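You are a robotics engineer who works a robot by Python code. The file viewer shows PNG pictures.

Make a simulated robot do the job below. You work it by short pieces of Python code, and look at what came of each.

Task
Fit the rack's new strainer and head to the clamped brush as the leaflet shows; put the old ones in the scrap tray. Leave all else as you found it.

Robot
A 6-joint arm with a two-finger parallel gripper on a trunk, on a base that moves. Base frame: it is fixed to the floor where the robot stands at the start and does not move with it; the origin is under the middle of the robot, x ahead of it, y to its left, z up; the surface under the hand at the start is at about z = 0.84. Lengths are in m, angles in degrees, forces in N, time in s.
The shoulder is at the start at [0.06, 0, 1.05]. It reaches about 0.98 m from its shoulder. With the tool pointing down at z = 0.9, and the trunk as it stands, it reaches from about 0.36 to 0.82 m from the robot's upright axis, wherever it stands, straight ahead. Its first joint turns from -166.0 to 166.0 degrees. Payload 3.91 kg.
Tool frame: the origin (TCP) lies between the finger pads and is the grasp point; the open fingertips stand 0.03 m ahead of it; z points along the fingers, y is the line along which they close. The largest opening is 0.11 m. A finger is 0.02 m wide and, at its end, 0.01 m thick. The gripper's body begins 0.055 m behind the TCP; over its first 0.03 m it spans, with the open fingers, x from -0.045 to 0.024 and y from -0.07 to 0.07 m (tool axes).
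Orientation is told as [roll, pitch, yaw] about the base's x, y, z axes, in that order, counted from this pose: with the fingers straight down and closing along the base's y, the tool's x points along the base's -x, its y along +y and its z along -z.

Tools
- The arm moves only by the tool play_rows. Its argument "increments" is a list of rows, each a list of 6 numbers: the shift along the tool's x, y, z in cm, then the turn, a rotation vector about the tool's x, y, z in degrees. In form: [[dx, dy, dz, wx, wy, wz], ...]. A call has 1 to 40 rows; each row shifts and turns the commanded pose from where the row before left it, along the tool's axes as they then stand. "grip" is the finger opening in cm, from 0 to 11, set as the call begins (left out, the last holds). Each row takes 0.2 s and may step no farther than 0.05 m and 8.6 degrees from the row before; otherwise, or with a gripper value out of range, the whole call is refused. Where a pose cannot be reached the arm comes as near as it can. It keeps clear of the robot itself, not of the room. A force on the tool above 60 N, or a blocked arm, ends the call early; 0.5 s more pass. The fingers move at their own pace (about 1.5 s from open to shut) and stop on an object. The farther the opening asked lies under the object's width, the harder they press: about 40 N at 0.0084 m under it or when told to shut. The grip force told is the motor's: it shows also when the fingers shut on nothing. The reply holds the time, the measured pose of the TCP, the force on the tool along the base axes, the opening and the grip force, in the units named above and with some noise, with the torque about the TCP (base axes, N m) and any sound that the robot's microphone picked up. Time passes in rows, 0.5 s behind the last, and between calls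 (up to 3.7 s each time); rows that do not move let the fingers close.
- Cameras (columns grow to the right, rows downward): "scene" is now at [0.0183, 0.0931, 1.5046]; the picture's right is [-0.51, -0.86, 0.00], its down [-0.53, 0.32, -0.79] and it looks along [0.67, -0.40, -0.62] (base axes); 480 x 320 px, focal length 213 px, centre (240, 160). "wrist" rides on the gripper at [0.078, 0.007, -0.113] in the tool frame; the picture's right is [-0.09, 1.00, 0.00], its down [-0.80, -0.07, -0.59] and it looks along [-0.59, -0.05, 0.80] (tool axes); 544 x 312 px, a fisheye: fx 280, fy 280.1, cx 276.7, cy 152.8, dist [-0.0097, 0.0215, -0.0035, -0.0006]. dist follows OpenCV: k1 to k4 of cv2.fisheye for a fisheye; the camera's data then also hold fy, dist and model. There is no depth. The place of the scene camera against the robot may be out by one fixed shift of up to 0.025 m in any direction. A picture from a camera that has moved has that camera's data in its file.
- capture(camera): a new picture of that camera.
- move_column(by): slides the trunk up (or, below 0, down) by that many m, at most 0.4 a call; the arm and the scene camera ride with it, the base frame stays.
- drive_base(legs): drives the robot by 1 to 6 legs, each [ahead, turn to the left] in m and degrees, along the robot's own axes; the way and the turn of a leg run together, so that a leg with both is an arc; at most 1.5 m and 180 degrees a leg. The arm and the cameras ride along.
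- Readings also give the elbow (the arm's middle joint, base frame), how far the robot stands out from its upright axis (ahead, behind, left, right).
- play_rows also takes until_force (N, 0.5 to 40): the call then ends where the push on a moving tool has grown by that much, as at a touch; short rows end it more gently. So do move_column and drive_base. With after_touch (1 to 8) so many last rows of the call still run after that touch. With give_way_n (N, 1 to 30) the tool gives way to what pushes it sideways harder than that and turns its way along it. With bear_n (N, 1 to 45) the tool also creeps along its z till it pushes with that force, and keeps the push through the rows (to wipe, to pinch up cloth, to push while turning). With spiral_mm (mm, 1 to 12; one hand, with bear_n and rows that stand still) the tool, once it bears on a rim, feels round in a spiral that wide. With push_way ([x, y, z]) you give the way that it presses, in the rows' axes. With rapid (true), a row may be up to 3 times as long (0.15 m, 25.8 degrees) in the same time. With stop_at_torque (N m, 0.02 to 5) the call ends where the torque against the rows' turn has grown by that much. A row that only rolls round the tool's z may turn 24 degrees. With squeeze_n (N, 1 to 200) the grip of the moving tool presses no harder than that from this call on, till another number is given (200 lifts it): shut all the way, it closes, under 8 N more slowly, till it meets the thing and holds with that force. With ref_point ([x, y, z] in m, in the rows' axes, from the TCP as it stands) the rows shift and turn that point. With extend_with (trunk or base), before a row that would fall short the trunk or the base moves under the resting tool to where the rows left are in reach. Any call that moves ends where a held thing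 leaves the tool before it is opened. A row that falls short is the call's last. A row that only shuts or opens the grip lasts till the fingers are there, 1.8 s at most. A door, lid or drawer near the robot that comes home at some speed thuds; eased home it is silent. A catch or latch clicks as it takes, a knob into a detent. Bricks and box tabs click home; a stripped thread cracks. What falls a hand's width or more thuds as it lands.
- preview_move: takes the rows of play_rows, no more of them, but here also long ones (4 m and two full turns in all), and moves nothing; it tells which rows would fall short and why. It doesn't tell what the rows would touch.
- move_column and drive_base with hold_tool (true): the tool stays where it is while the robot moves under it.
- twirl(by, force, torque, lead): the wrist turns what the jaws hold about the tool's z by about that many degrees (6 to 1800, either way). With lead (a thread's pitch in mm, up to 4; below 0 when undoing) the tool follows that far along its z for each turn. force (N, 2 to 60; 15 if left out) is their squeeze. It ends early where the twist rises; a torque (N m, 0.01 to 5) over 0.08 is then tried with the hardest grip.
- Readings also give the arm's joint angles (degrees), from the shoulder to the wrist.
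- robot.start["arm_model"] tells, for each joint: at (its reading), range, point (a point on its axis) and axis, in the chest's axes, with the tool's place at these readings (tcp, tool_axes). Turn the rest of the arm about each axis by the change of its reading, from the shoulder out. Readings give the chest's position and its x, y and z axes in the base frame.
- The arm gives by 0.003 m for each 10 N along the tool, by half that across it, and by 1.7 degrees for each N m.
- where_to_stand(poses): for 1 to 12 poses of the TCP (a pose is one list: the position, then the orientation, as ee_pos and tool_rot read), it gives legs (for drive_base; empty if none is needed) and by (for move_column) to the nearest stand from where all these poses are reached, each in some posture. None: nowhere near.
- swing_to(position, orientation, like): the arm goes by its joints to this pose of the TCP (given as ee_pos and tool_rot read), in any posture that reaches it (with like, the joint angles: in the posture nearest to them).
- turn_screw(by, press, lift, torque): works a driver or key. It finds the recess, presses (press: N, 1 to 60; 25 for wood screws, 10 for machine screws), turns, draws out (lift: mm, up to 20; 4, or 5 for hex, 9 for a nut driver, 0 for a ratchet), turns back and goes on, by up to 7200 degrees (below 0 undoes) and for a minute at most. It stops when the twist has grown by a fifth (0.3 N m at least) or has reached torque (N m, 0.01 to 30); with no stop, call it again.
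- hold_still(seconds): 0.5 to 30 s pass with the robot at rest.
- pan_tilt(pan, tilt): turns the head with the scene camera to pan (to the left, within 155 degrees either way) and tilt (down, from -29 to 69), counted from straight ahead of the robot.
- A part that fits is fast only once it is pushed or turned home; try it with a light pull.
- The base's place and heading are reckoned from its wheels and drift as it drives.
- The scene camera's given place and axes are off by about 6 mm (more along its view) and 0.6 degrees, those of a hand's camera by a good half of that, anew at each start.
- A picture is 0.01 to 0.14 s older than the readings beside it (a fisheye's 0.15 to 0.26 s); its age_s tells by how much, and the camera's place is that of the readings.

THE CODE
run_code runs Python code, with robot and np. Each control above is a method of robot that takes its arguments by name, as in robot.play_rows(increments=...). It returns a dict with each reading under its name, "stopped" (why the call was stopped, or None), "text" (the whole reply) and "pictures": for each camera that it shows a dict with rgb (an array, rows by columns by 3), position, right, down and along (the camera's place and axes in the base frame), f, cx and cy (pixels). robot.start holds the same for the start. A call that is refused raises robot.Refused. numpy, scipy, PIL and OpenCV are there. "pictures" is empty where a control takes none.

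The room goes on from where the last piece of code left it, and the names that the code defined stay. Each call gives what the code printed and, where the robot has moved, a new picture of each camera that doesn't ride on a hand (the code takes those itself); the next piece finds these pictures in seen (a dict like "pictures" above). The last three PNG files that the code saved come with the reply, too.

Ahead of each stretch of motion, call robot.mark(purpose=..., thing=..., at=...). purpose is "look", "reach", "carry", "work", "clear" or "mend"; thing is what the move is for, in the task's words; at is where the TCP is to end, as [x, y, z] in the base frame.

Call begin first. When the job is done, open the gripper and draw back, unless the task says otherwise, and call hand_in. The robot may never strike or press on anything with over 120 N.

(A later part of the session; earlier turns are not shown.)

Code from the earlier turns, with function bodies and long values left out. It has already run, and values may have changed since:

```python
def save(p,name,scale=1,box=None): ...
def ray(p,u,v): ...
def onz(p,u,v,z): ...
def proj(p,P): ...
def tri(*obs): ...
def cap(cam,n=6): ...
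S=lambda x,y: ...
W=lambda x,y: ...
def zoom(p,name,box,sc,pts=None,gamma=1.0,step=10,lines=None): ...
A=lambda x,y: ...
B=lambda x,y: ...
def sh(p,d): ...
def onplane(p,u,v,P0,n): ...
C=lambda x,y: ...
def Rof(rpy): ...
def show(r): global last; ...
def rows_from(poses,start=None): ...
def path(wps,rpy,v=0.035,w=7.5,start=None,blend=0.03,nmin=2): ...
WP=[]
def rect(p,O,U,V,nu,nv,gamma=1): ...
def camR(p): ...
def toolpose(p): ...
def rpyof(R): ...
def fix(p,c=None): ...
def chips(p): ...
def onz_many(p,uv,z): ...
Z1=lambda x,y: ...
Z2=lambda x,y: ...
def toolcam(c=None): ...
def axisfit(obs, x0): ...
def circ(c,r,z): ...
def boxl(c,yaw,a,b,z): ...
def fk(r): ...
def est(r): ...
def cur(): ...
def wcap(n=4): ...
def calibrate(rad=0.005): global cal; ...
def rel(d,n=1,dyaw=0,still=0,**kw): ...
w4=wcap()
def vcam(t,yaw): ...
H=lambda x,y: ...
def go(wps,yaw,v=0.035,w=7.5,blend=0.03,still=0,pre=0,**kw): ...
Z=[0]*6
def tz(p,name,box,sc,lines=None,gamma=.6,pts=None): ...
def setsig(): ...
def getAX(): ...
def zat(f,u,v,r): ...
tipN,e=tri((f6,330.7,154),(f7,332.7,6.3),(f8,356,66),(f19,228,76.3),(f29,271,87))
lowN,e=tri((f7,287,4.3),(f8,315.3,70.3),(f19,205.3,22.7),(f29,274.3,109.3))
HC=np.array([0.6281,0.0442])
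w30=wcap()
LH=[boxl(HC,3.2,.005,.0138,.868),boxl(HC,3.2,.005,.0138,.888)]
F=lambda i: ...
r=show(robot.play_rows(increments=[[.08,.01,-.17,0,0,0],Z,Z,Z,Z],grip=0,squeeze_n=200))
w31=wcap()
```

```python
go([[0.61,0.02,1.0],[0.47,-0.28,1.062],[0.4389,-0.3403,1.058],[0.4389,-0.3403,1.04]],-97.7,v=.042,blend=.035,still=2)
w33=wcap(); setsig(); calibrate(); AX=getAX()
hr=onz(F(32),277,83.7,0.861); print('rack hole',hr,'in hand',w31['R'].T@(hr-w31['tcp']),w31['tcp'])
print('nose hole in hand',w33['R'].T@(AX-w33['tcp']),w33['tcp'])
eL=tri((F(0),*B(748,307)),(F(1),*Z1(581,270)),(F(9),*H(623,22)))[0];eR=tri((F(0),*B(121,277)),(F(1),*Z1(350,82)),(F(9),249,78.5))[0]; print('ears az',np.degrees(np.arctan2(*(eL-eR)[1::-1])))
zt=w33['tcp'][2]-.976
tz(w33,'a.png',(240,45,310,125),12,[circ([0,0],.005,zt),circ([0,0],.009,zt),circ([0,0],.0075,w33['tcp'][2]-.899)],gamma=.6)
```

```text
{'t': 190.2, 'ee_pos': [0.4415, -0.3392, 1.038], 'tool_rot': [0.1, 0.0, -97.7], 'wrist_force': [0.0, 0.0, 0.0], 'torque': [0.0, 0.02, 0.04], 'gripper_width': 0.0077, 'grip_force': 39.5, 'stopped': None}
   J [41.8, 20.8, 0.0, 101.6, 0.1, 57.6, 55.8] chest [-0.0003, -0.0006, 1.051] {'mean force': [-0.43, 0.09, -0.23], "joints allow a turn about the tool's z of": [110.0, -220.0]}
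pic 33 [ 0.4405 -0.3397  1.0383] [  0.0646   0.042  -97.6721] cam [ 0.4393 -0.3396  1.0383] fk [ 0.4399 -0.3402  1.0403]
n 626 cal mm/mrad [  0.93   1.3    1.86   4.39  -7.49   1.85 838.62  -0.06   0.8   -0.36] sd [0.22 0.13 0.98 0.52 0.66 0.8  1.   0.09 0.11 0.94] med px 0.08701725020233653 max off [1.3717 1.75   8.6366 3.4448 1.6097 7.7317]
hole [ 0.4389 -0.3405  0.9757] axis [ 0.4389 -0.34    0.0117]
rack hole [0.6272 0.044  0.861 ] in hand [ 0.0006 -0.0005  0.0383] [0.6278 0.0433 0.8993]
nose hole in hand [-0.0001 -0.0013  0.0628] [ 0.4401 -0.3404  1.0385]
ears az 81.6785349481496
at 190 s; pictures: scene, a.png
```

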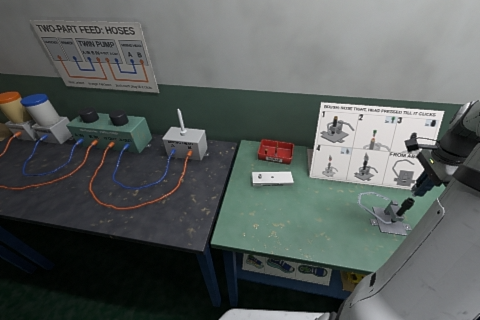

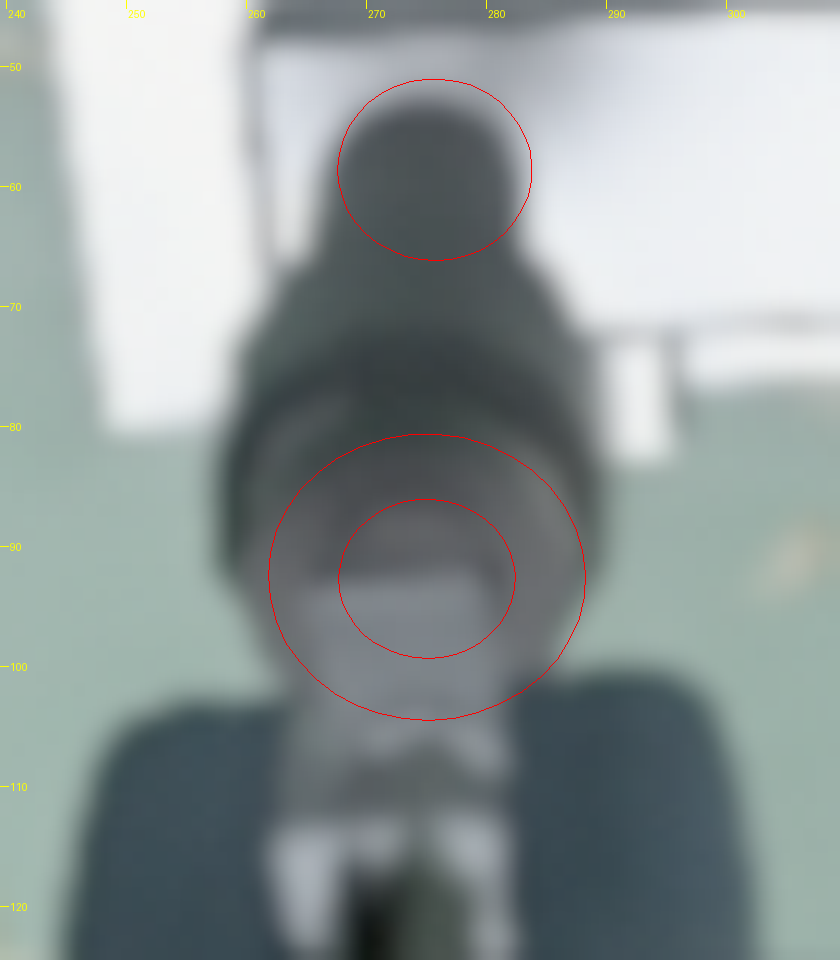

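```python
show(robot.play_rows(increments=[[0,-.05,.4,0,0,0],[0,-.04,.4,0,0,0],[0,0,.3,0,0,0],Z,Z]))
w34=wcap(); setsig(); calibrate(); AX=getAX()
print('nose hole in hand',w34['R'].T@(AX-w34['tcp']),w34['tcp'])
zt=w34['tcp'][2]-.976
tz(w34,'a.png',(240,45,310,125),12,[circ([0,0],.0117,zt+.013),circ([0,0],.009,zt),circ([0,0],.0075,w34['tcp'][2]-.899)],gamma=.6)
```

```text
{'t': 191.3, 'ee_pos': [0.4392, -0.341, 1.0277], 'tool_rot': [0.1, 0.0, -97.7], 'wrist_force': [-0.1, -0.4, -0.6], 'torque': [0.0, -0.05, -0.01], 'gripper_width': 0.0077, 'grip_force': 40.0, 'stopped': None}
   J [41.9, 21.5, 0.0, 102.2, 0.1, 56.3, 55.7] chest [-0.0003, -0.0006, 1.051] {'mean force': [0.39, 0.4, 0.33], "joints allow a turn about the tool's z of": [110.0, -220.0]}
pic 34 [ 0.4394 -0.3409  1.0283] [  0.0642   0.0414 -97.6733] cam [ 0.4389 -0.3395  1.0283] fk [ 0.4397 -0.3413  1.0306]
n 638 cal mm/mrad [  0.88   1.3    1.89   4.37  -7.36   1.85 838.57  -0.07   0.79  -0.36] sd [0.21 0.13 0.98 0.51 0.65 0.8  1.   0.09 0.11 0.95] med px 0.088827857698206 max off [1.2895 1.8017 8.6637 3.5904 1.602  7.8035]
hole [ 0.4389 -0.3406  0.9758] axis [ 0.4389 -0.3401  0.0117]
nose hole in hand [ 0.0008 -0.001   0.0523] [ 0.4396 -0.3413  1.0281]
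at 191 s; pictures: scene, a.png
```

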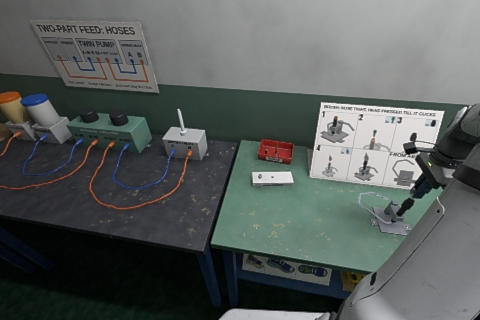

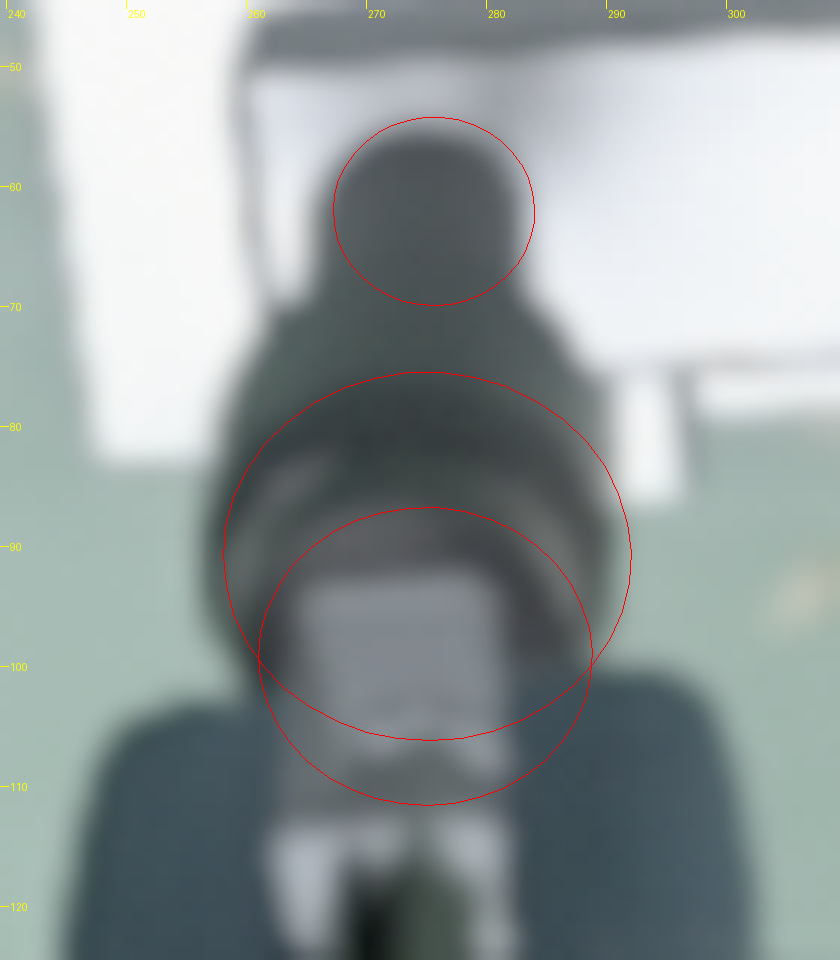

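```python
robot.mark(purpose='work',thing='new head',at=[0.439,-0.3403,1.014])
show(robot.play_rows(increments=[[.05,-.08,.08,0,0,0]]+[[0,0,.12,0,0,0]]*13,until_force=4))
w35=wcap(); setsig()
zt=w35['tcp'][2]-.976
tz(w35,'a.png',(240,45,310,125),12,[circ([0,0],.0117,zt+.013),circ([0,0],.009,zt),circ([0,0],.0075,w35['tcp'][2]-.899)],gamma=.6)
```

```text
{'t': 193.9, 'ee_pos': [0.4395, -0.3387, 1.0207], 'tool_rot': [0.1, 0.0, -97.7], 'wrist_force': [0.5, -0.1, -0.2], 'torque': [-0.02, -0.01, -0.01], 'gripper_width': 0.0077, 'grip_force': 40.5, 'stopped': "stopped in row 11: the force on the tool changed by as much as was asked; the commanded pose now lies on the row's line, as far along as the tool got"}
   J [41.8, 21.8, 0.0, 103.1, 0.1, 55.2, 55.8] chest [-0.0002, -0.0007, 1.051] {"joints allow a turn about the tool's z of": [110.0, -220.0], 'stopped in row 11': "the force on the tool changed by as much as was asked; the commanded pose now lies on the row's line, as far along as the tool got"}
pic 35 [ 0.4391 -0.3388  1.021 ] [  0.0141   0.0745 -97.6743] cam [ 0.4386 -0.3375  1.0217] fk [ 0.4388 -0.3392  1.0228]
at 194 s; pictures: scene, a.png
```

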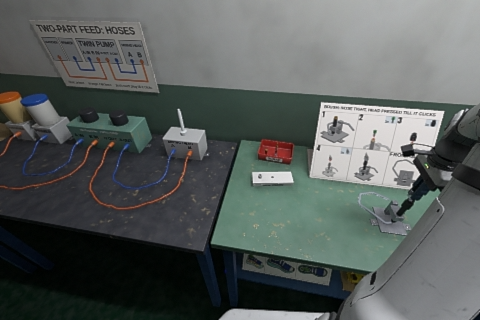

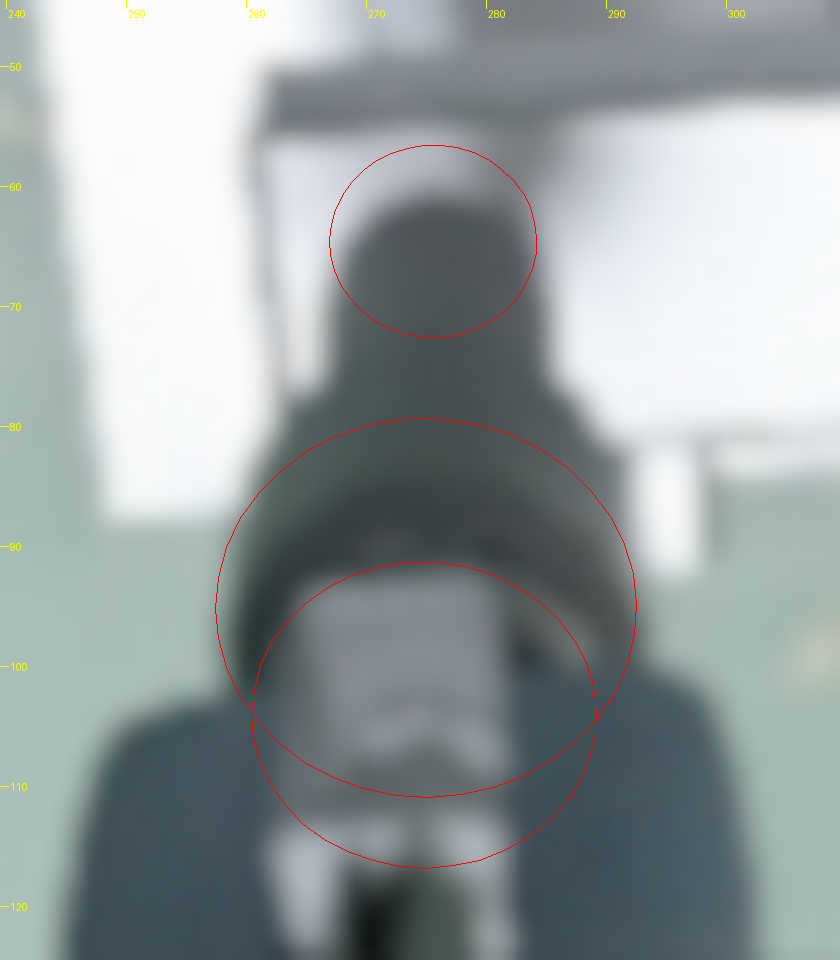

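```python
calibrate(); AX=getAX()
o=w35['R'].T@(AX-w35['tcp']); print('nose hole in hand',o,w35['tcp'])
show(robot.play_rows(increments=[[float(o[0]*75),float(o[1]*75),-.02,0,0,0],Z,Z]))
w36=wcap(); setsig(); calibrate()
print('nose hole in hand',w36['R'].T@(AX-w36['tcp']),w36['tcp'])
zt=w36['tcp'][2]-.976
tz(w36,'a.png',(240,45,310,125),12,[circ([0,0],.0117,zt+.013),circ([0,0],.009,zt),circ([0,0],.0075,w36['tcp'][2]-.899)],gamma=.6)
zt=w4['tcp'][2]-.976
tz(w4,'b.png',(240,45,310,125),12,[circ([0,0],.0117,zt+.013),circ([0,0],.009,zt),circ([0,0],.0075,w4['tcp'][2]-.899)],gamma=.6)
```

```text
n 650 cal mm/mrad [  0.87   1.29   1.87   4.36  -7.24   1.81 838.56  -0.07   0.79  -0.36] sd [0.21 0.13 0.98 0.5  0.64 0.79 1.   0.09 0.11 0.94] med px 0.09004970150447633 max off [1.2668 1.783  8.6825 3.6675 1.6054 7.839 ]
hole [ 0.4389 -0.3406  0.9759] axis [ 0.4389 -0.3401  0.0117]
nose hole in hand [-0.002 -0.     0.045] [ 0.4391 -0.3384  1.0209]
{'t': 194.5, 'ee_pos': [0.4378, -0.3395, 1.0204], 'tool_rot': [0.1, 0.0, -97.7], 'wrist_force': [0.2, 0.1, 1.2], 'torque': [-0.01, 0.02, -0.01], 'gripper_width': 0.0077, 'grip_force': 40.1, 'stopped': None}
   J [42.1, 21.8, 0.0, 103.1, 0.1, 55.1, 55.5] chest [-0.0002, -0.0007, 1.051] {'mean force': [0.4, 0.26, 0.65], "joints allow a turn about the tool's z of": [110.0, -220.0]}
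pic 36 [ 0.4375 -0.3404  1.0208] [  0.064    0.0407 -97.6743] cam [ 0.4372 -0.34    1.0208] fk [ 0.4373 -0.3415  1.0228]
n 662 cal mm/mrad [  0.84   1.29   1.92   4.37  -7.25   1.81 838.52  -0.07   0.78  -0.37] sd [0.21 0.13 0.98 0.5  0.64 0.79 1.   0.09 0.11 0.95] med px 0.09232340385495874 max off [1.2334 1.8321 8.702  3.6788 1.6099 7.8552]
nose hole in hand [0.0009 0.0012 0.0451] [ 0.4375 -0.3411  1.0209]
at 195 s; pictures: scene, a.png, b.png
```

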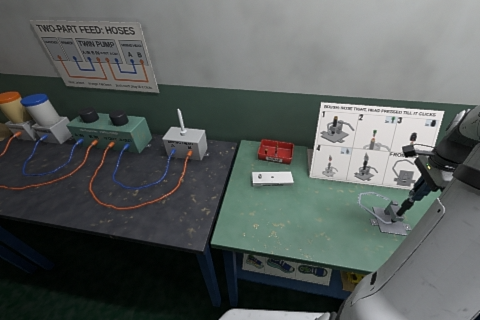

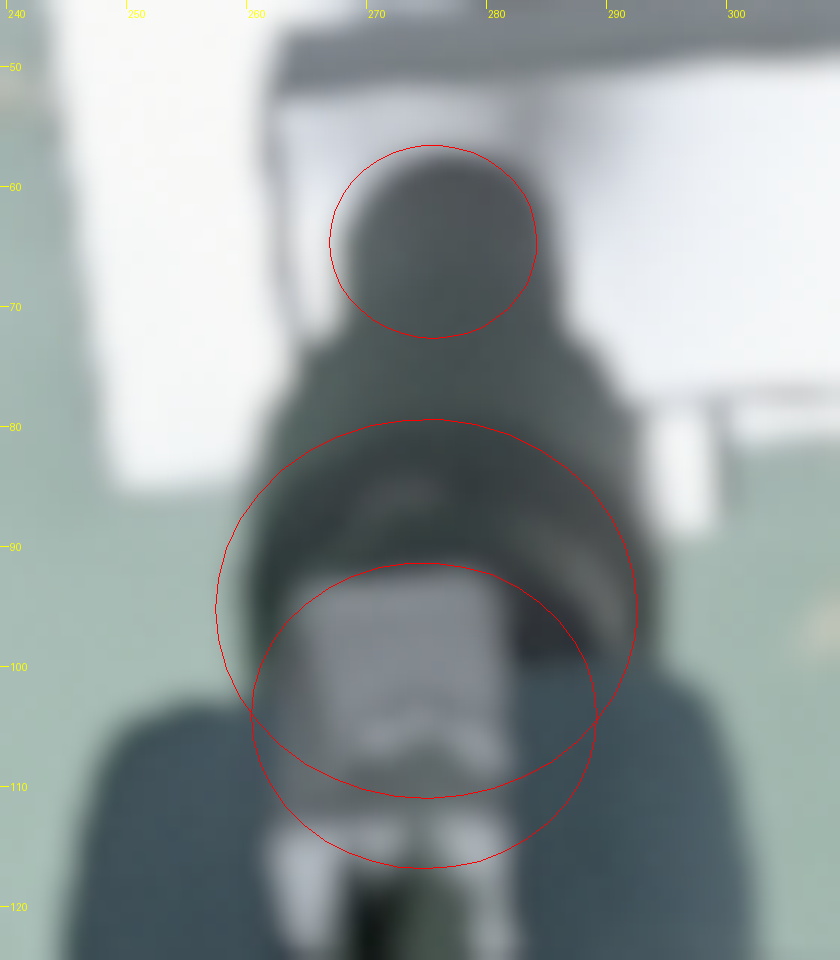

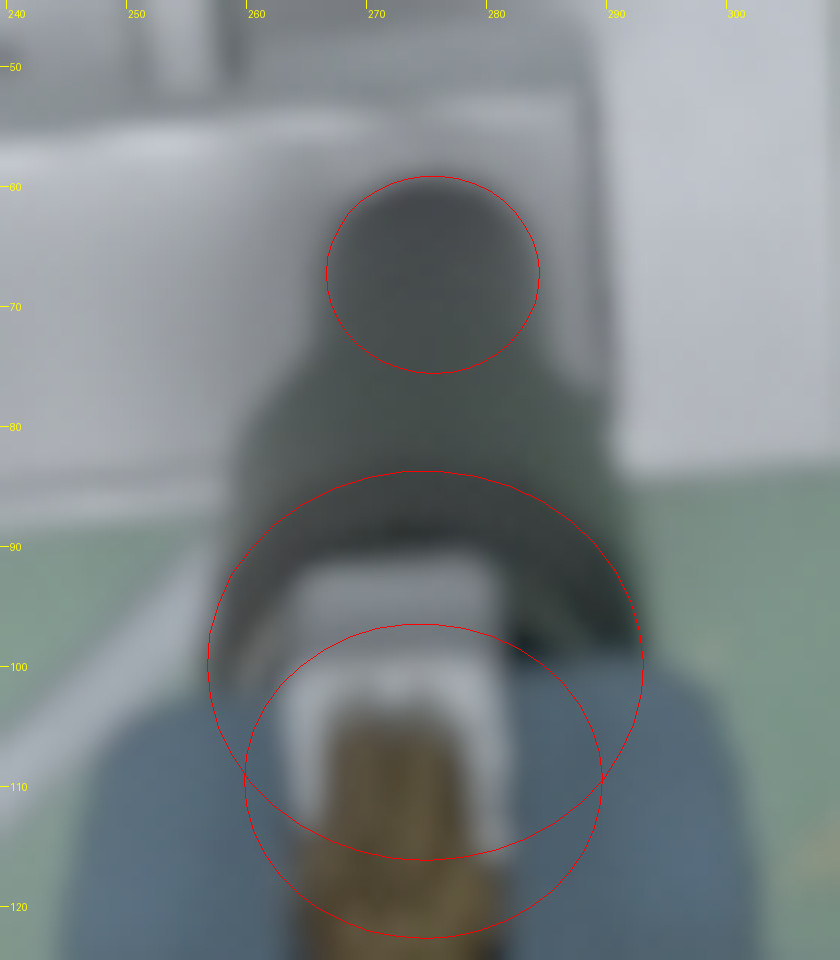

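```python
show(robot.play_rows(increments=[[.02,.025,0,0,0,0]]*4+[Z,Z,Z],bear_n=3))
w37=wcap(); setsig(); calibrate()
print('nose hole in hand',w37['R'].T@(AX-w37['tcp']),w37['tcp'])
zt=w37['tcp'][2]-.976
tz(w37,'a.png',(240,45,310,125),12,[circ([0,0],.0117,zt+.013),circ([0,0],.009,zt),circ([0,0],.0075,w37['tcp'][2]-.899)],gamma=.6)
```

```text
{'t': 196.3, 'ee_pos': [0.4406, -0.3392, 1.0169], 'tool_rot': [0.1, 0.0, -97.7], 'wrist_force': [-0.2, 0.4, -0.2], 'torque': [-0.01, 0.01, -0.01], 'gripper_width': 0.0077, 'grip_force': 39.8, 'stopped': None}
   J [42.0, 22.3, 0.0, 103.3, 0.1, 54.5, 55.6] chest [-0.0001, -0.0008, 1.051] {'mean force': [-0.15, -0.19, -0.17], "joints allow a turn about the tool's z of": [110.0, -220.0]}
pic 37 [ 0.4394 -0.3403  1.016 ] [  0.0141   0.0743 -97.6749] cam [ 0.4391 -0.3405  1.0148] fk [ 0.4384 -0.3412  1.0172]
n 673 cal mm/mrad [  0.79   1.29   1.99   4.39  -7.22   1.8  838.47  -0.08   0.76  -0.38] sd [0.2  0.13 0.98 0.5  0.63 0.79 1.   0.09 0.11 0.95] med px 0.09275971986640741 max off [1.2499 1.879  8.7096 3.7021 1.6224 7.878 ]
nose hole in hand [0.0006 0.     0.0401] [ 0.4387 -0.341   1.0159]
at 196 s; pictures: scene, a.png
```

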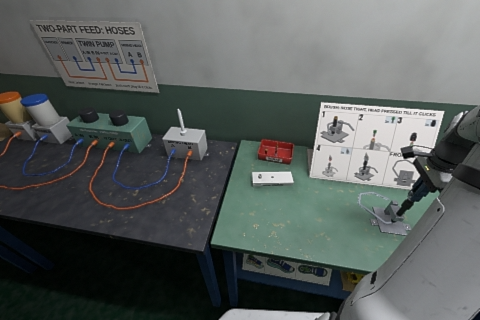

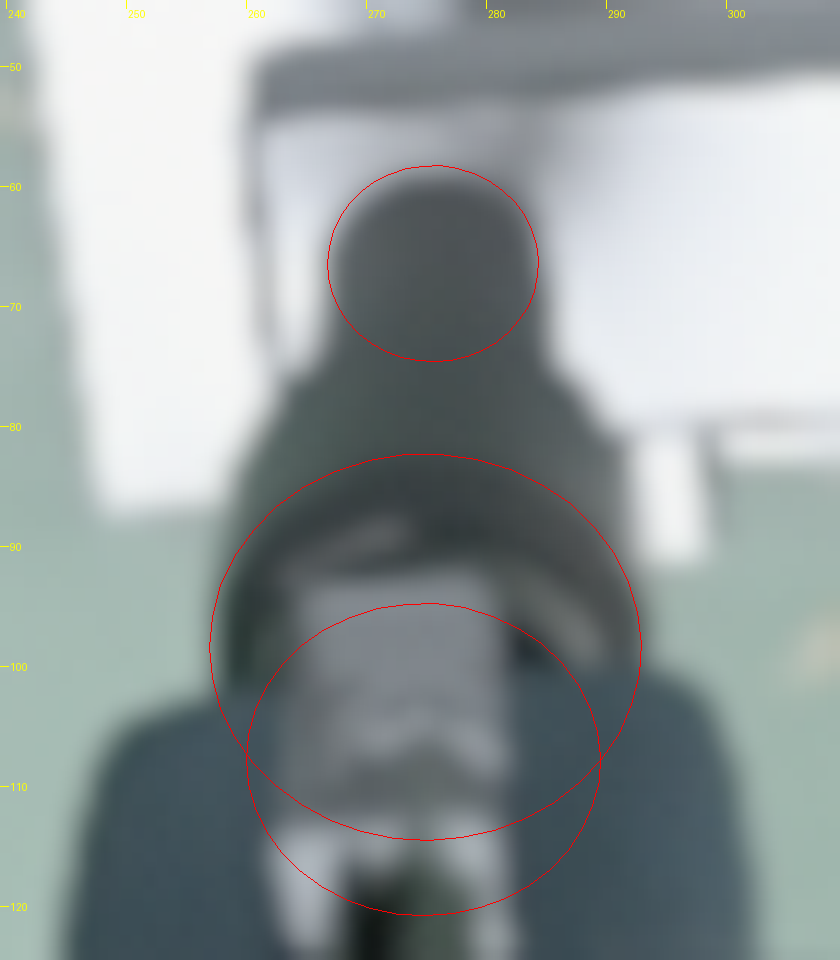

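```python
r=show(robot.play_rows(increments=[[0,0,.1,0,0,0]]*12,until_force=22)); print(cur()[0])
w38=wcap(); setsig()
zt=w38['tcp'][2]-.976
tz(w38,'a.png',(240,45,310,125),12,[circ([0,0],.0117,zt+.013),circ([0,0],.009,zt),circ([0,0],.0075,w38['tcp'][2]-.899)],gamma=.6)
```

```text
{'t': 199.4, 'ee_pos': [0.4391, -0.341, 1.0139], 'tool_rot': [0.0, 0.0, -97.7], 'wrist_force': [-3.1, 0.4, 1.5], 'torque': [0.03, 0.02, -0.03], 'gripper_width': 0.0077, 'grip_force': 40.4, 'stopped': "stopped in row 12: the force on the tool changed by as much as was asked; the commanded pose now lies on the row's line, as far along as the tool got"}
   J [41.9, 22.5, 0.0, 103.2, 0.0, 54.4, 55.7] chest [-0.0006, -0.0007, 1.0508] {"joints allow a turn about the tool's z of": [110.0, -220.0], 'heard': 'snap', 'stopped in row 12': "the force on the tool changed by as much as was asked; the commanded pose now lies on the row's line, as far along as the tool got"}
[ 0.439  -0.3412  1.014 ]
pic 38 [ 0.4389 -0.3409  1.014 ] [ -0.0534   0.0339 -97.64  ] cam [ 0.4383 -0.3396  1.0138] fk [ 0.4389 -0.3413  1.0158]
at 199 s; pictures: scene, a.png
```

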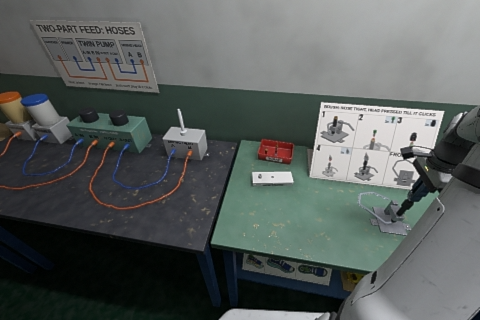

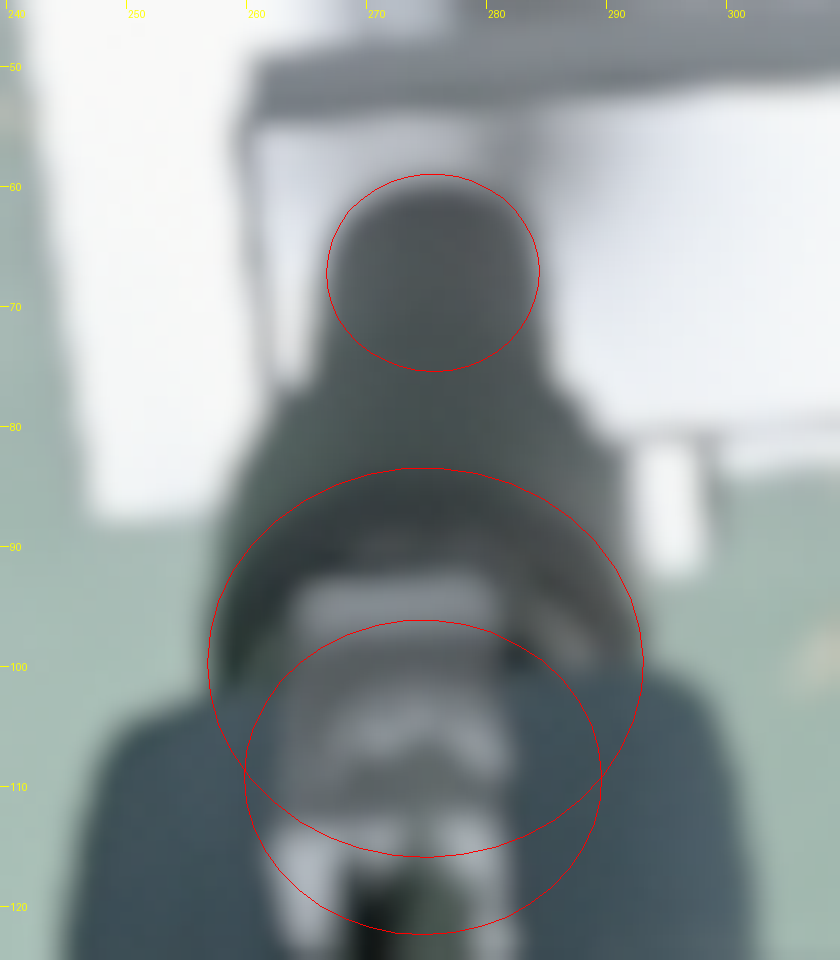

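```python
robot.mark(purpose='work',thing='new head (light pull)',at=[0.439,-0.341,1.015])
r=show(robot.play_rows(increments=[[0,0,-.06,0,0,0]]*3+[Z,Z,Z],until_force=7)); print(cur()[0])
```

```text
{'t': 200.7, 'ee_pos': [0.439, -0.3409, 1.0139], 'tool_rot': [0.1, -0.1, -97.7], 'wrist_force': [-0.9, -3.2, -3.9], 'torque': [-0.02, 0.0, 0.0], 'gripper_width': 0.0077, 'grip_force': 39.9, 'stopped': None}
   J [41.9, 22.4, 0.0, 103.5, 0.0, 54.2, 55.7] chest [-0.0, -0.0011, 1.051] {'mean force': [-0.45, -2.93, -4.91], "joints allow a turn about the tool's z of": [110.0, -220.0]}
[ 0.4388 -0.3409  1.0137]
at 201 s; pictures: scene
```

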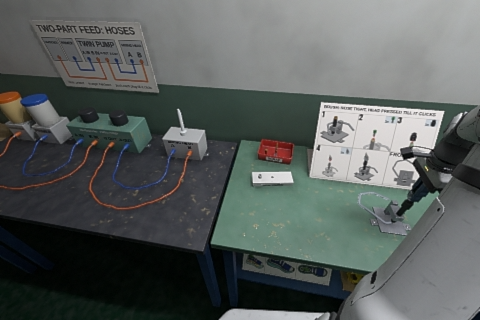

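```python
robot.mark(purpose='clear',thing='new head',at=[0.37,-0.33,1.115])
go([[0.439,-0.3408,1.11],[0.37,-0.33,1.115]],-97.7,v=.03,pre=2,grip=6,blend=.025,still=2)
w39=wcap(); setsig(); save(w39,'a.png',2)
s=cap('scene',8); zoom(s,'b.png',(345,145,450,240),10,gamma=.7); zoom(s,'c.png',(240,130,310,195),12,gamma=.7)
```

```text
{'t': 204.3, 'ee_pos': [0.3684, -0.3282, 1.1169], 'tool_rot': [0.1, 0.0, -97.7], 'wrist_force': [0.9, 0.0, 0.5], 'torque': [-0.02, 0.02, -0.02], 'gripper_width': 0.0601, 'grip_force': 0.2, 'stopped': None}
   J [46.8, 8.7, 0.0, 105.5, 0.1, 65.8, 50.8] chest [-0.0002, -0.0007, 1.051] {'mean force': [-0.4, 0.05, 0.14], "joints allow a turn about the tool's z of": [120.0, -220.0]}
pic 39 [ 0.3685 -0.3284  1.1169] [  0.0707   0.0429 -97.6646] cam [ 0.3685 -0.3274  1.117 ] fk [ 0.3685 -0.329   1.1186]
at 204 s; pictures: scene, a.png, b.png, c.png
```

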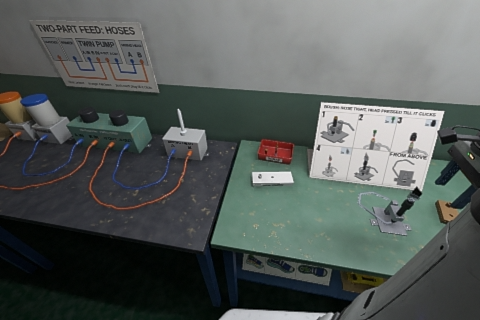

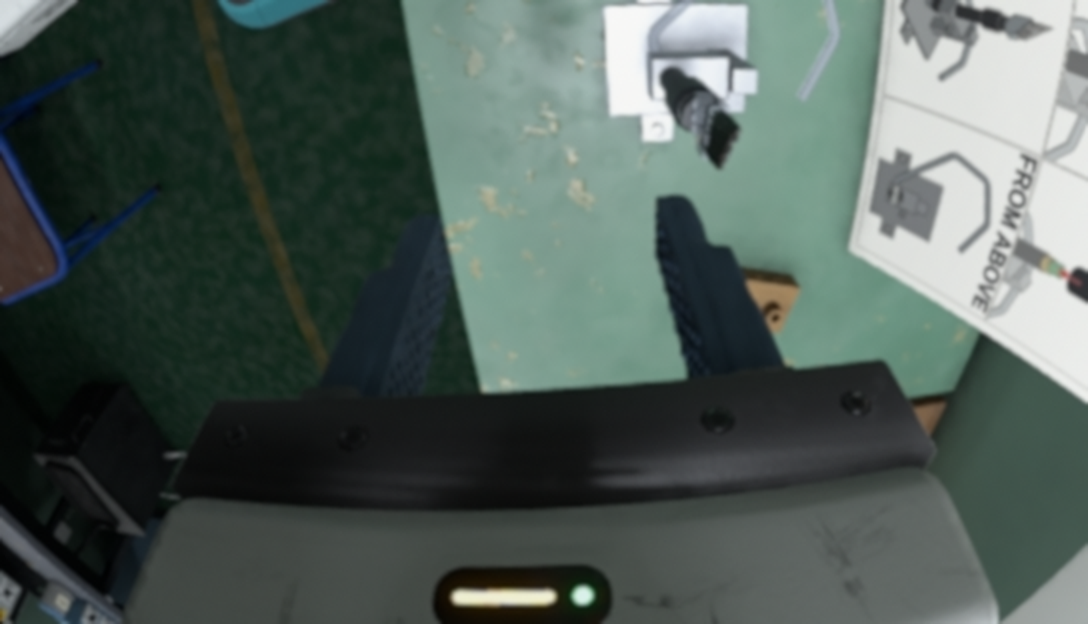

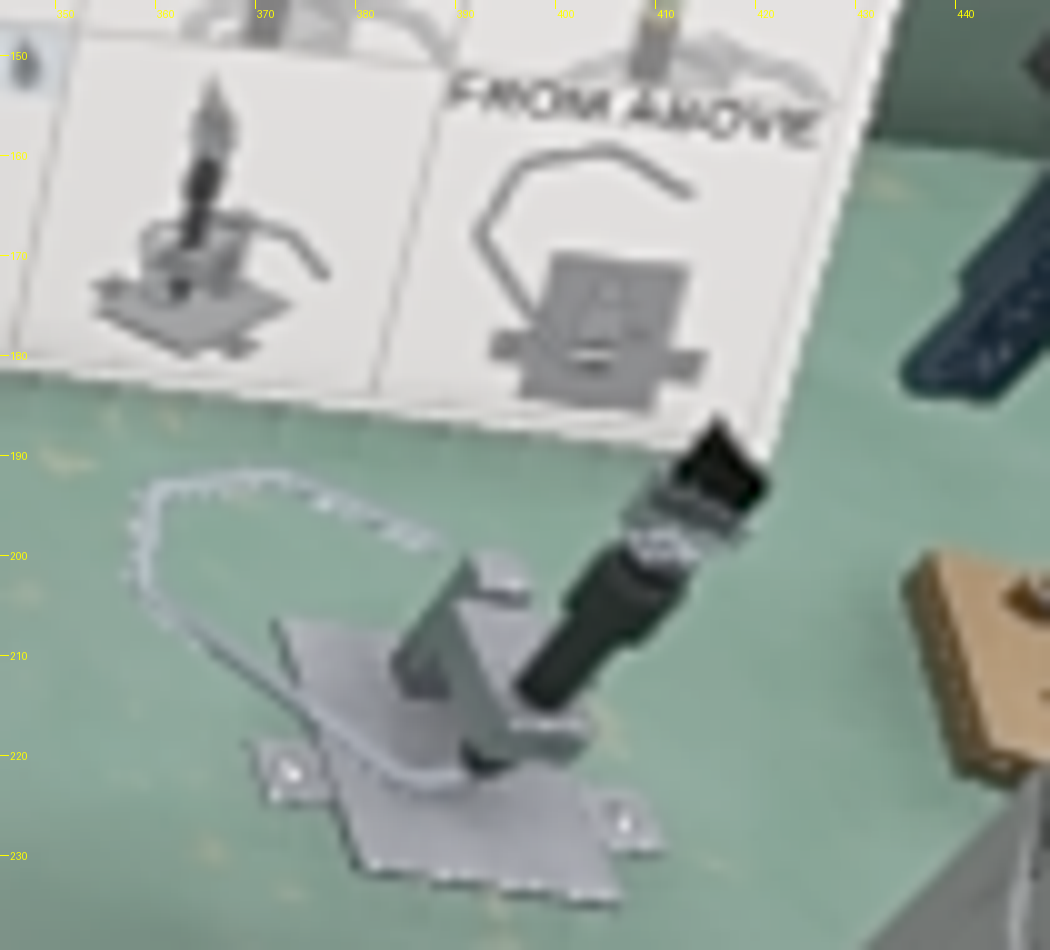

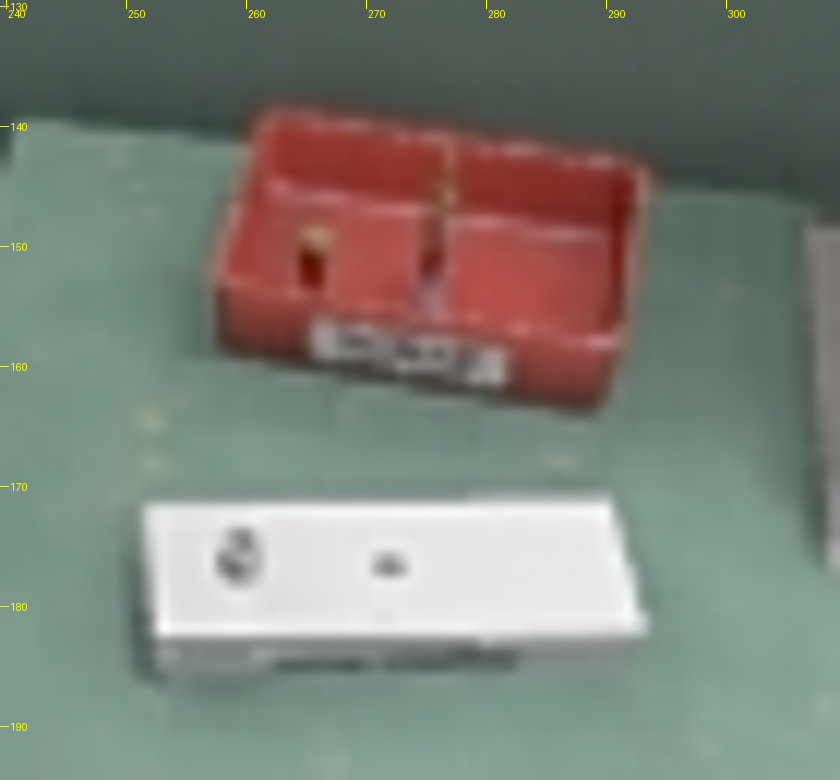

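Request:
hand_in()

```text
Handed in.
```

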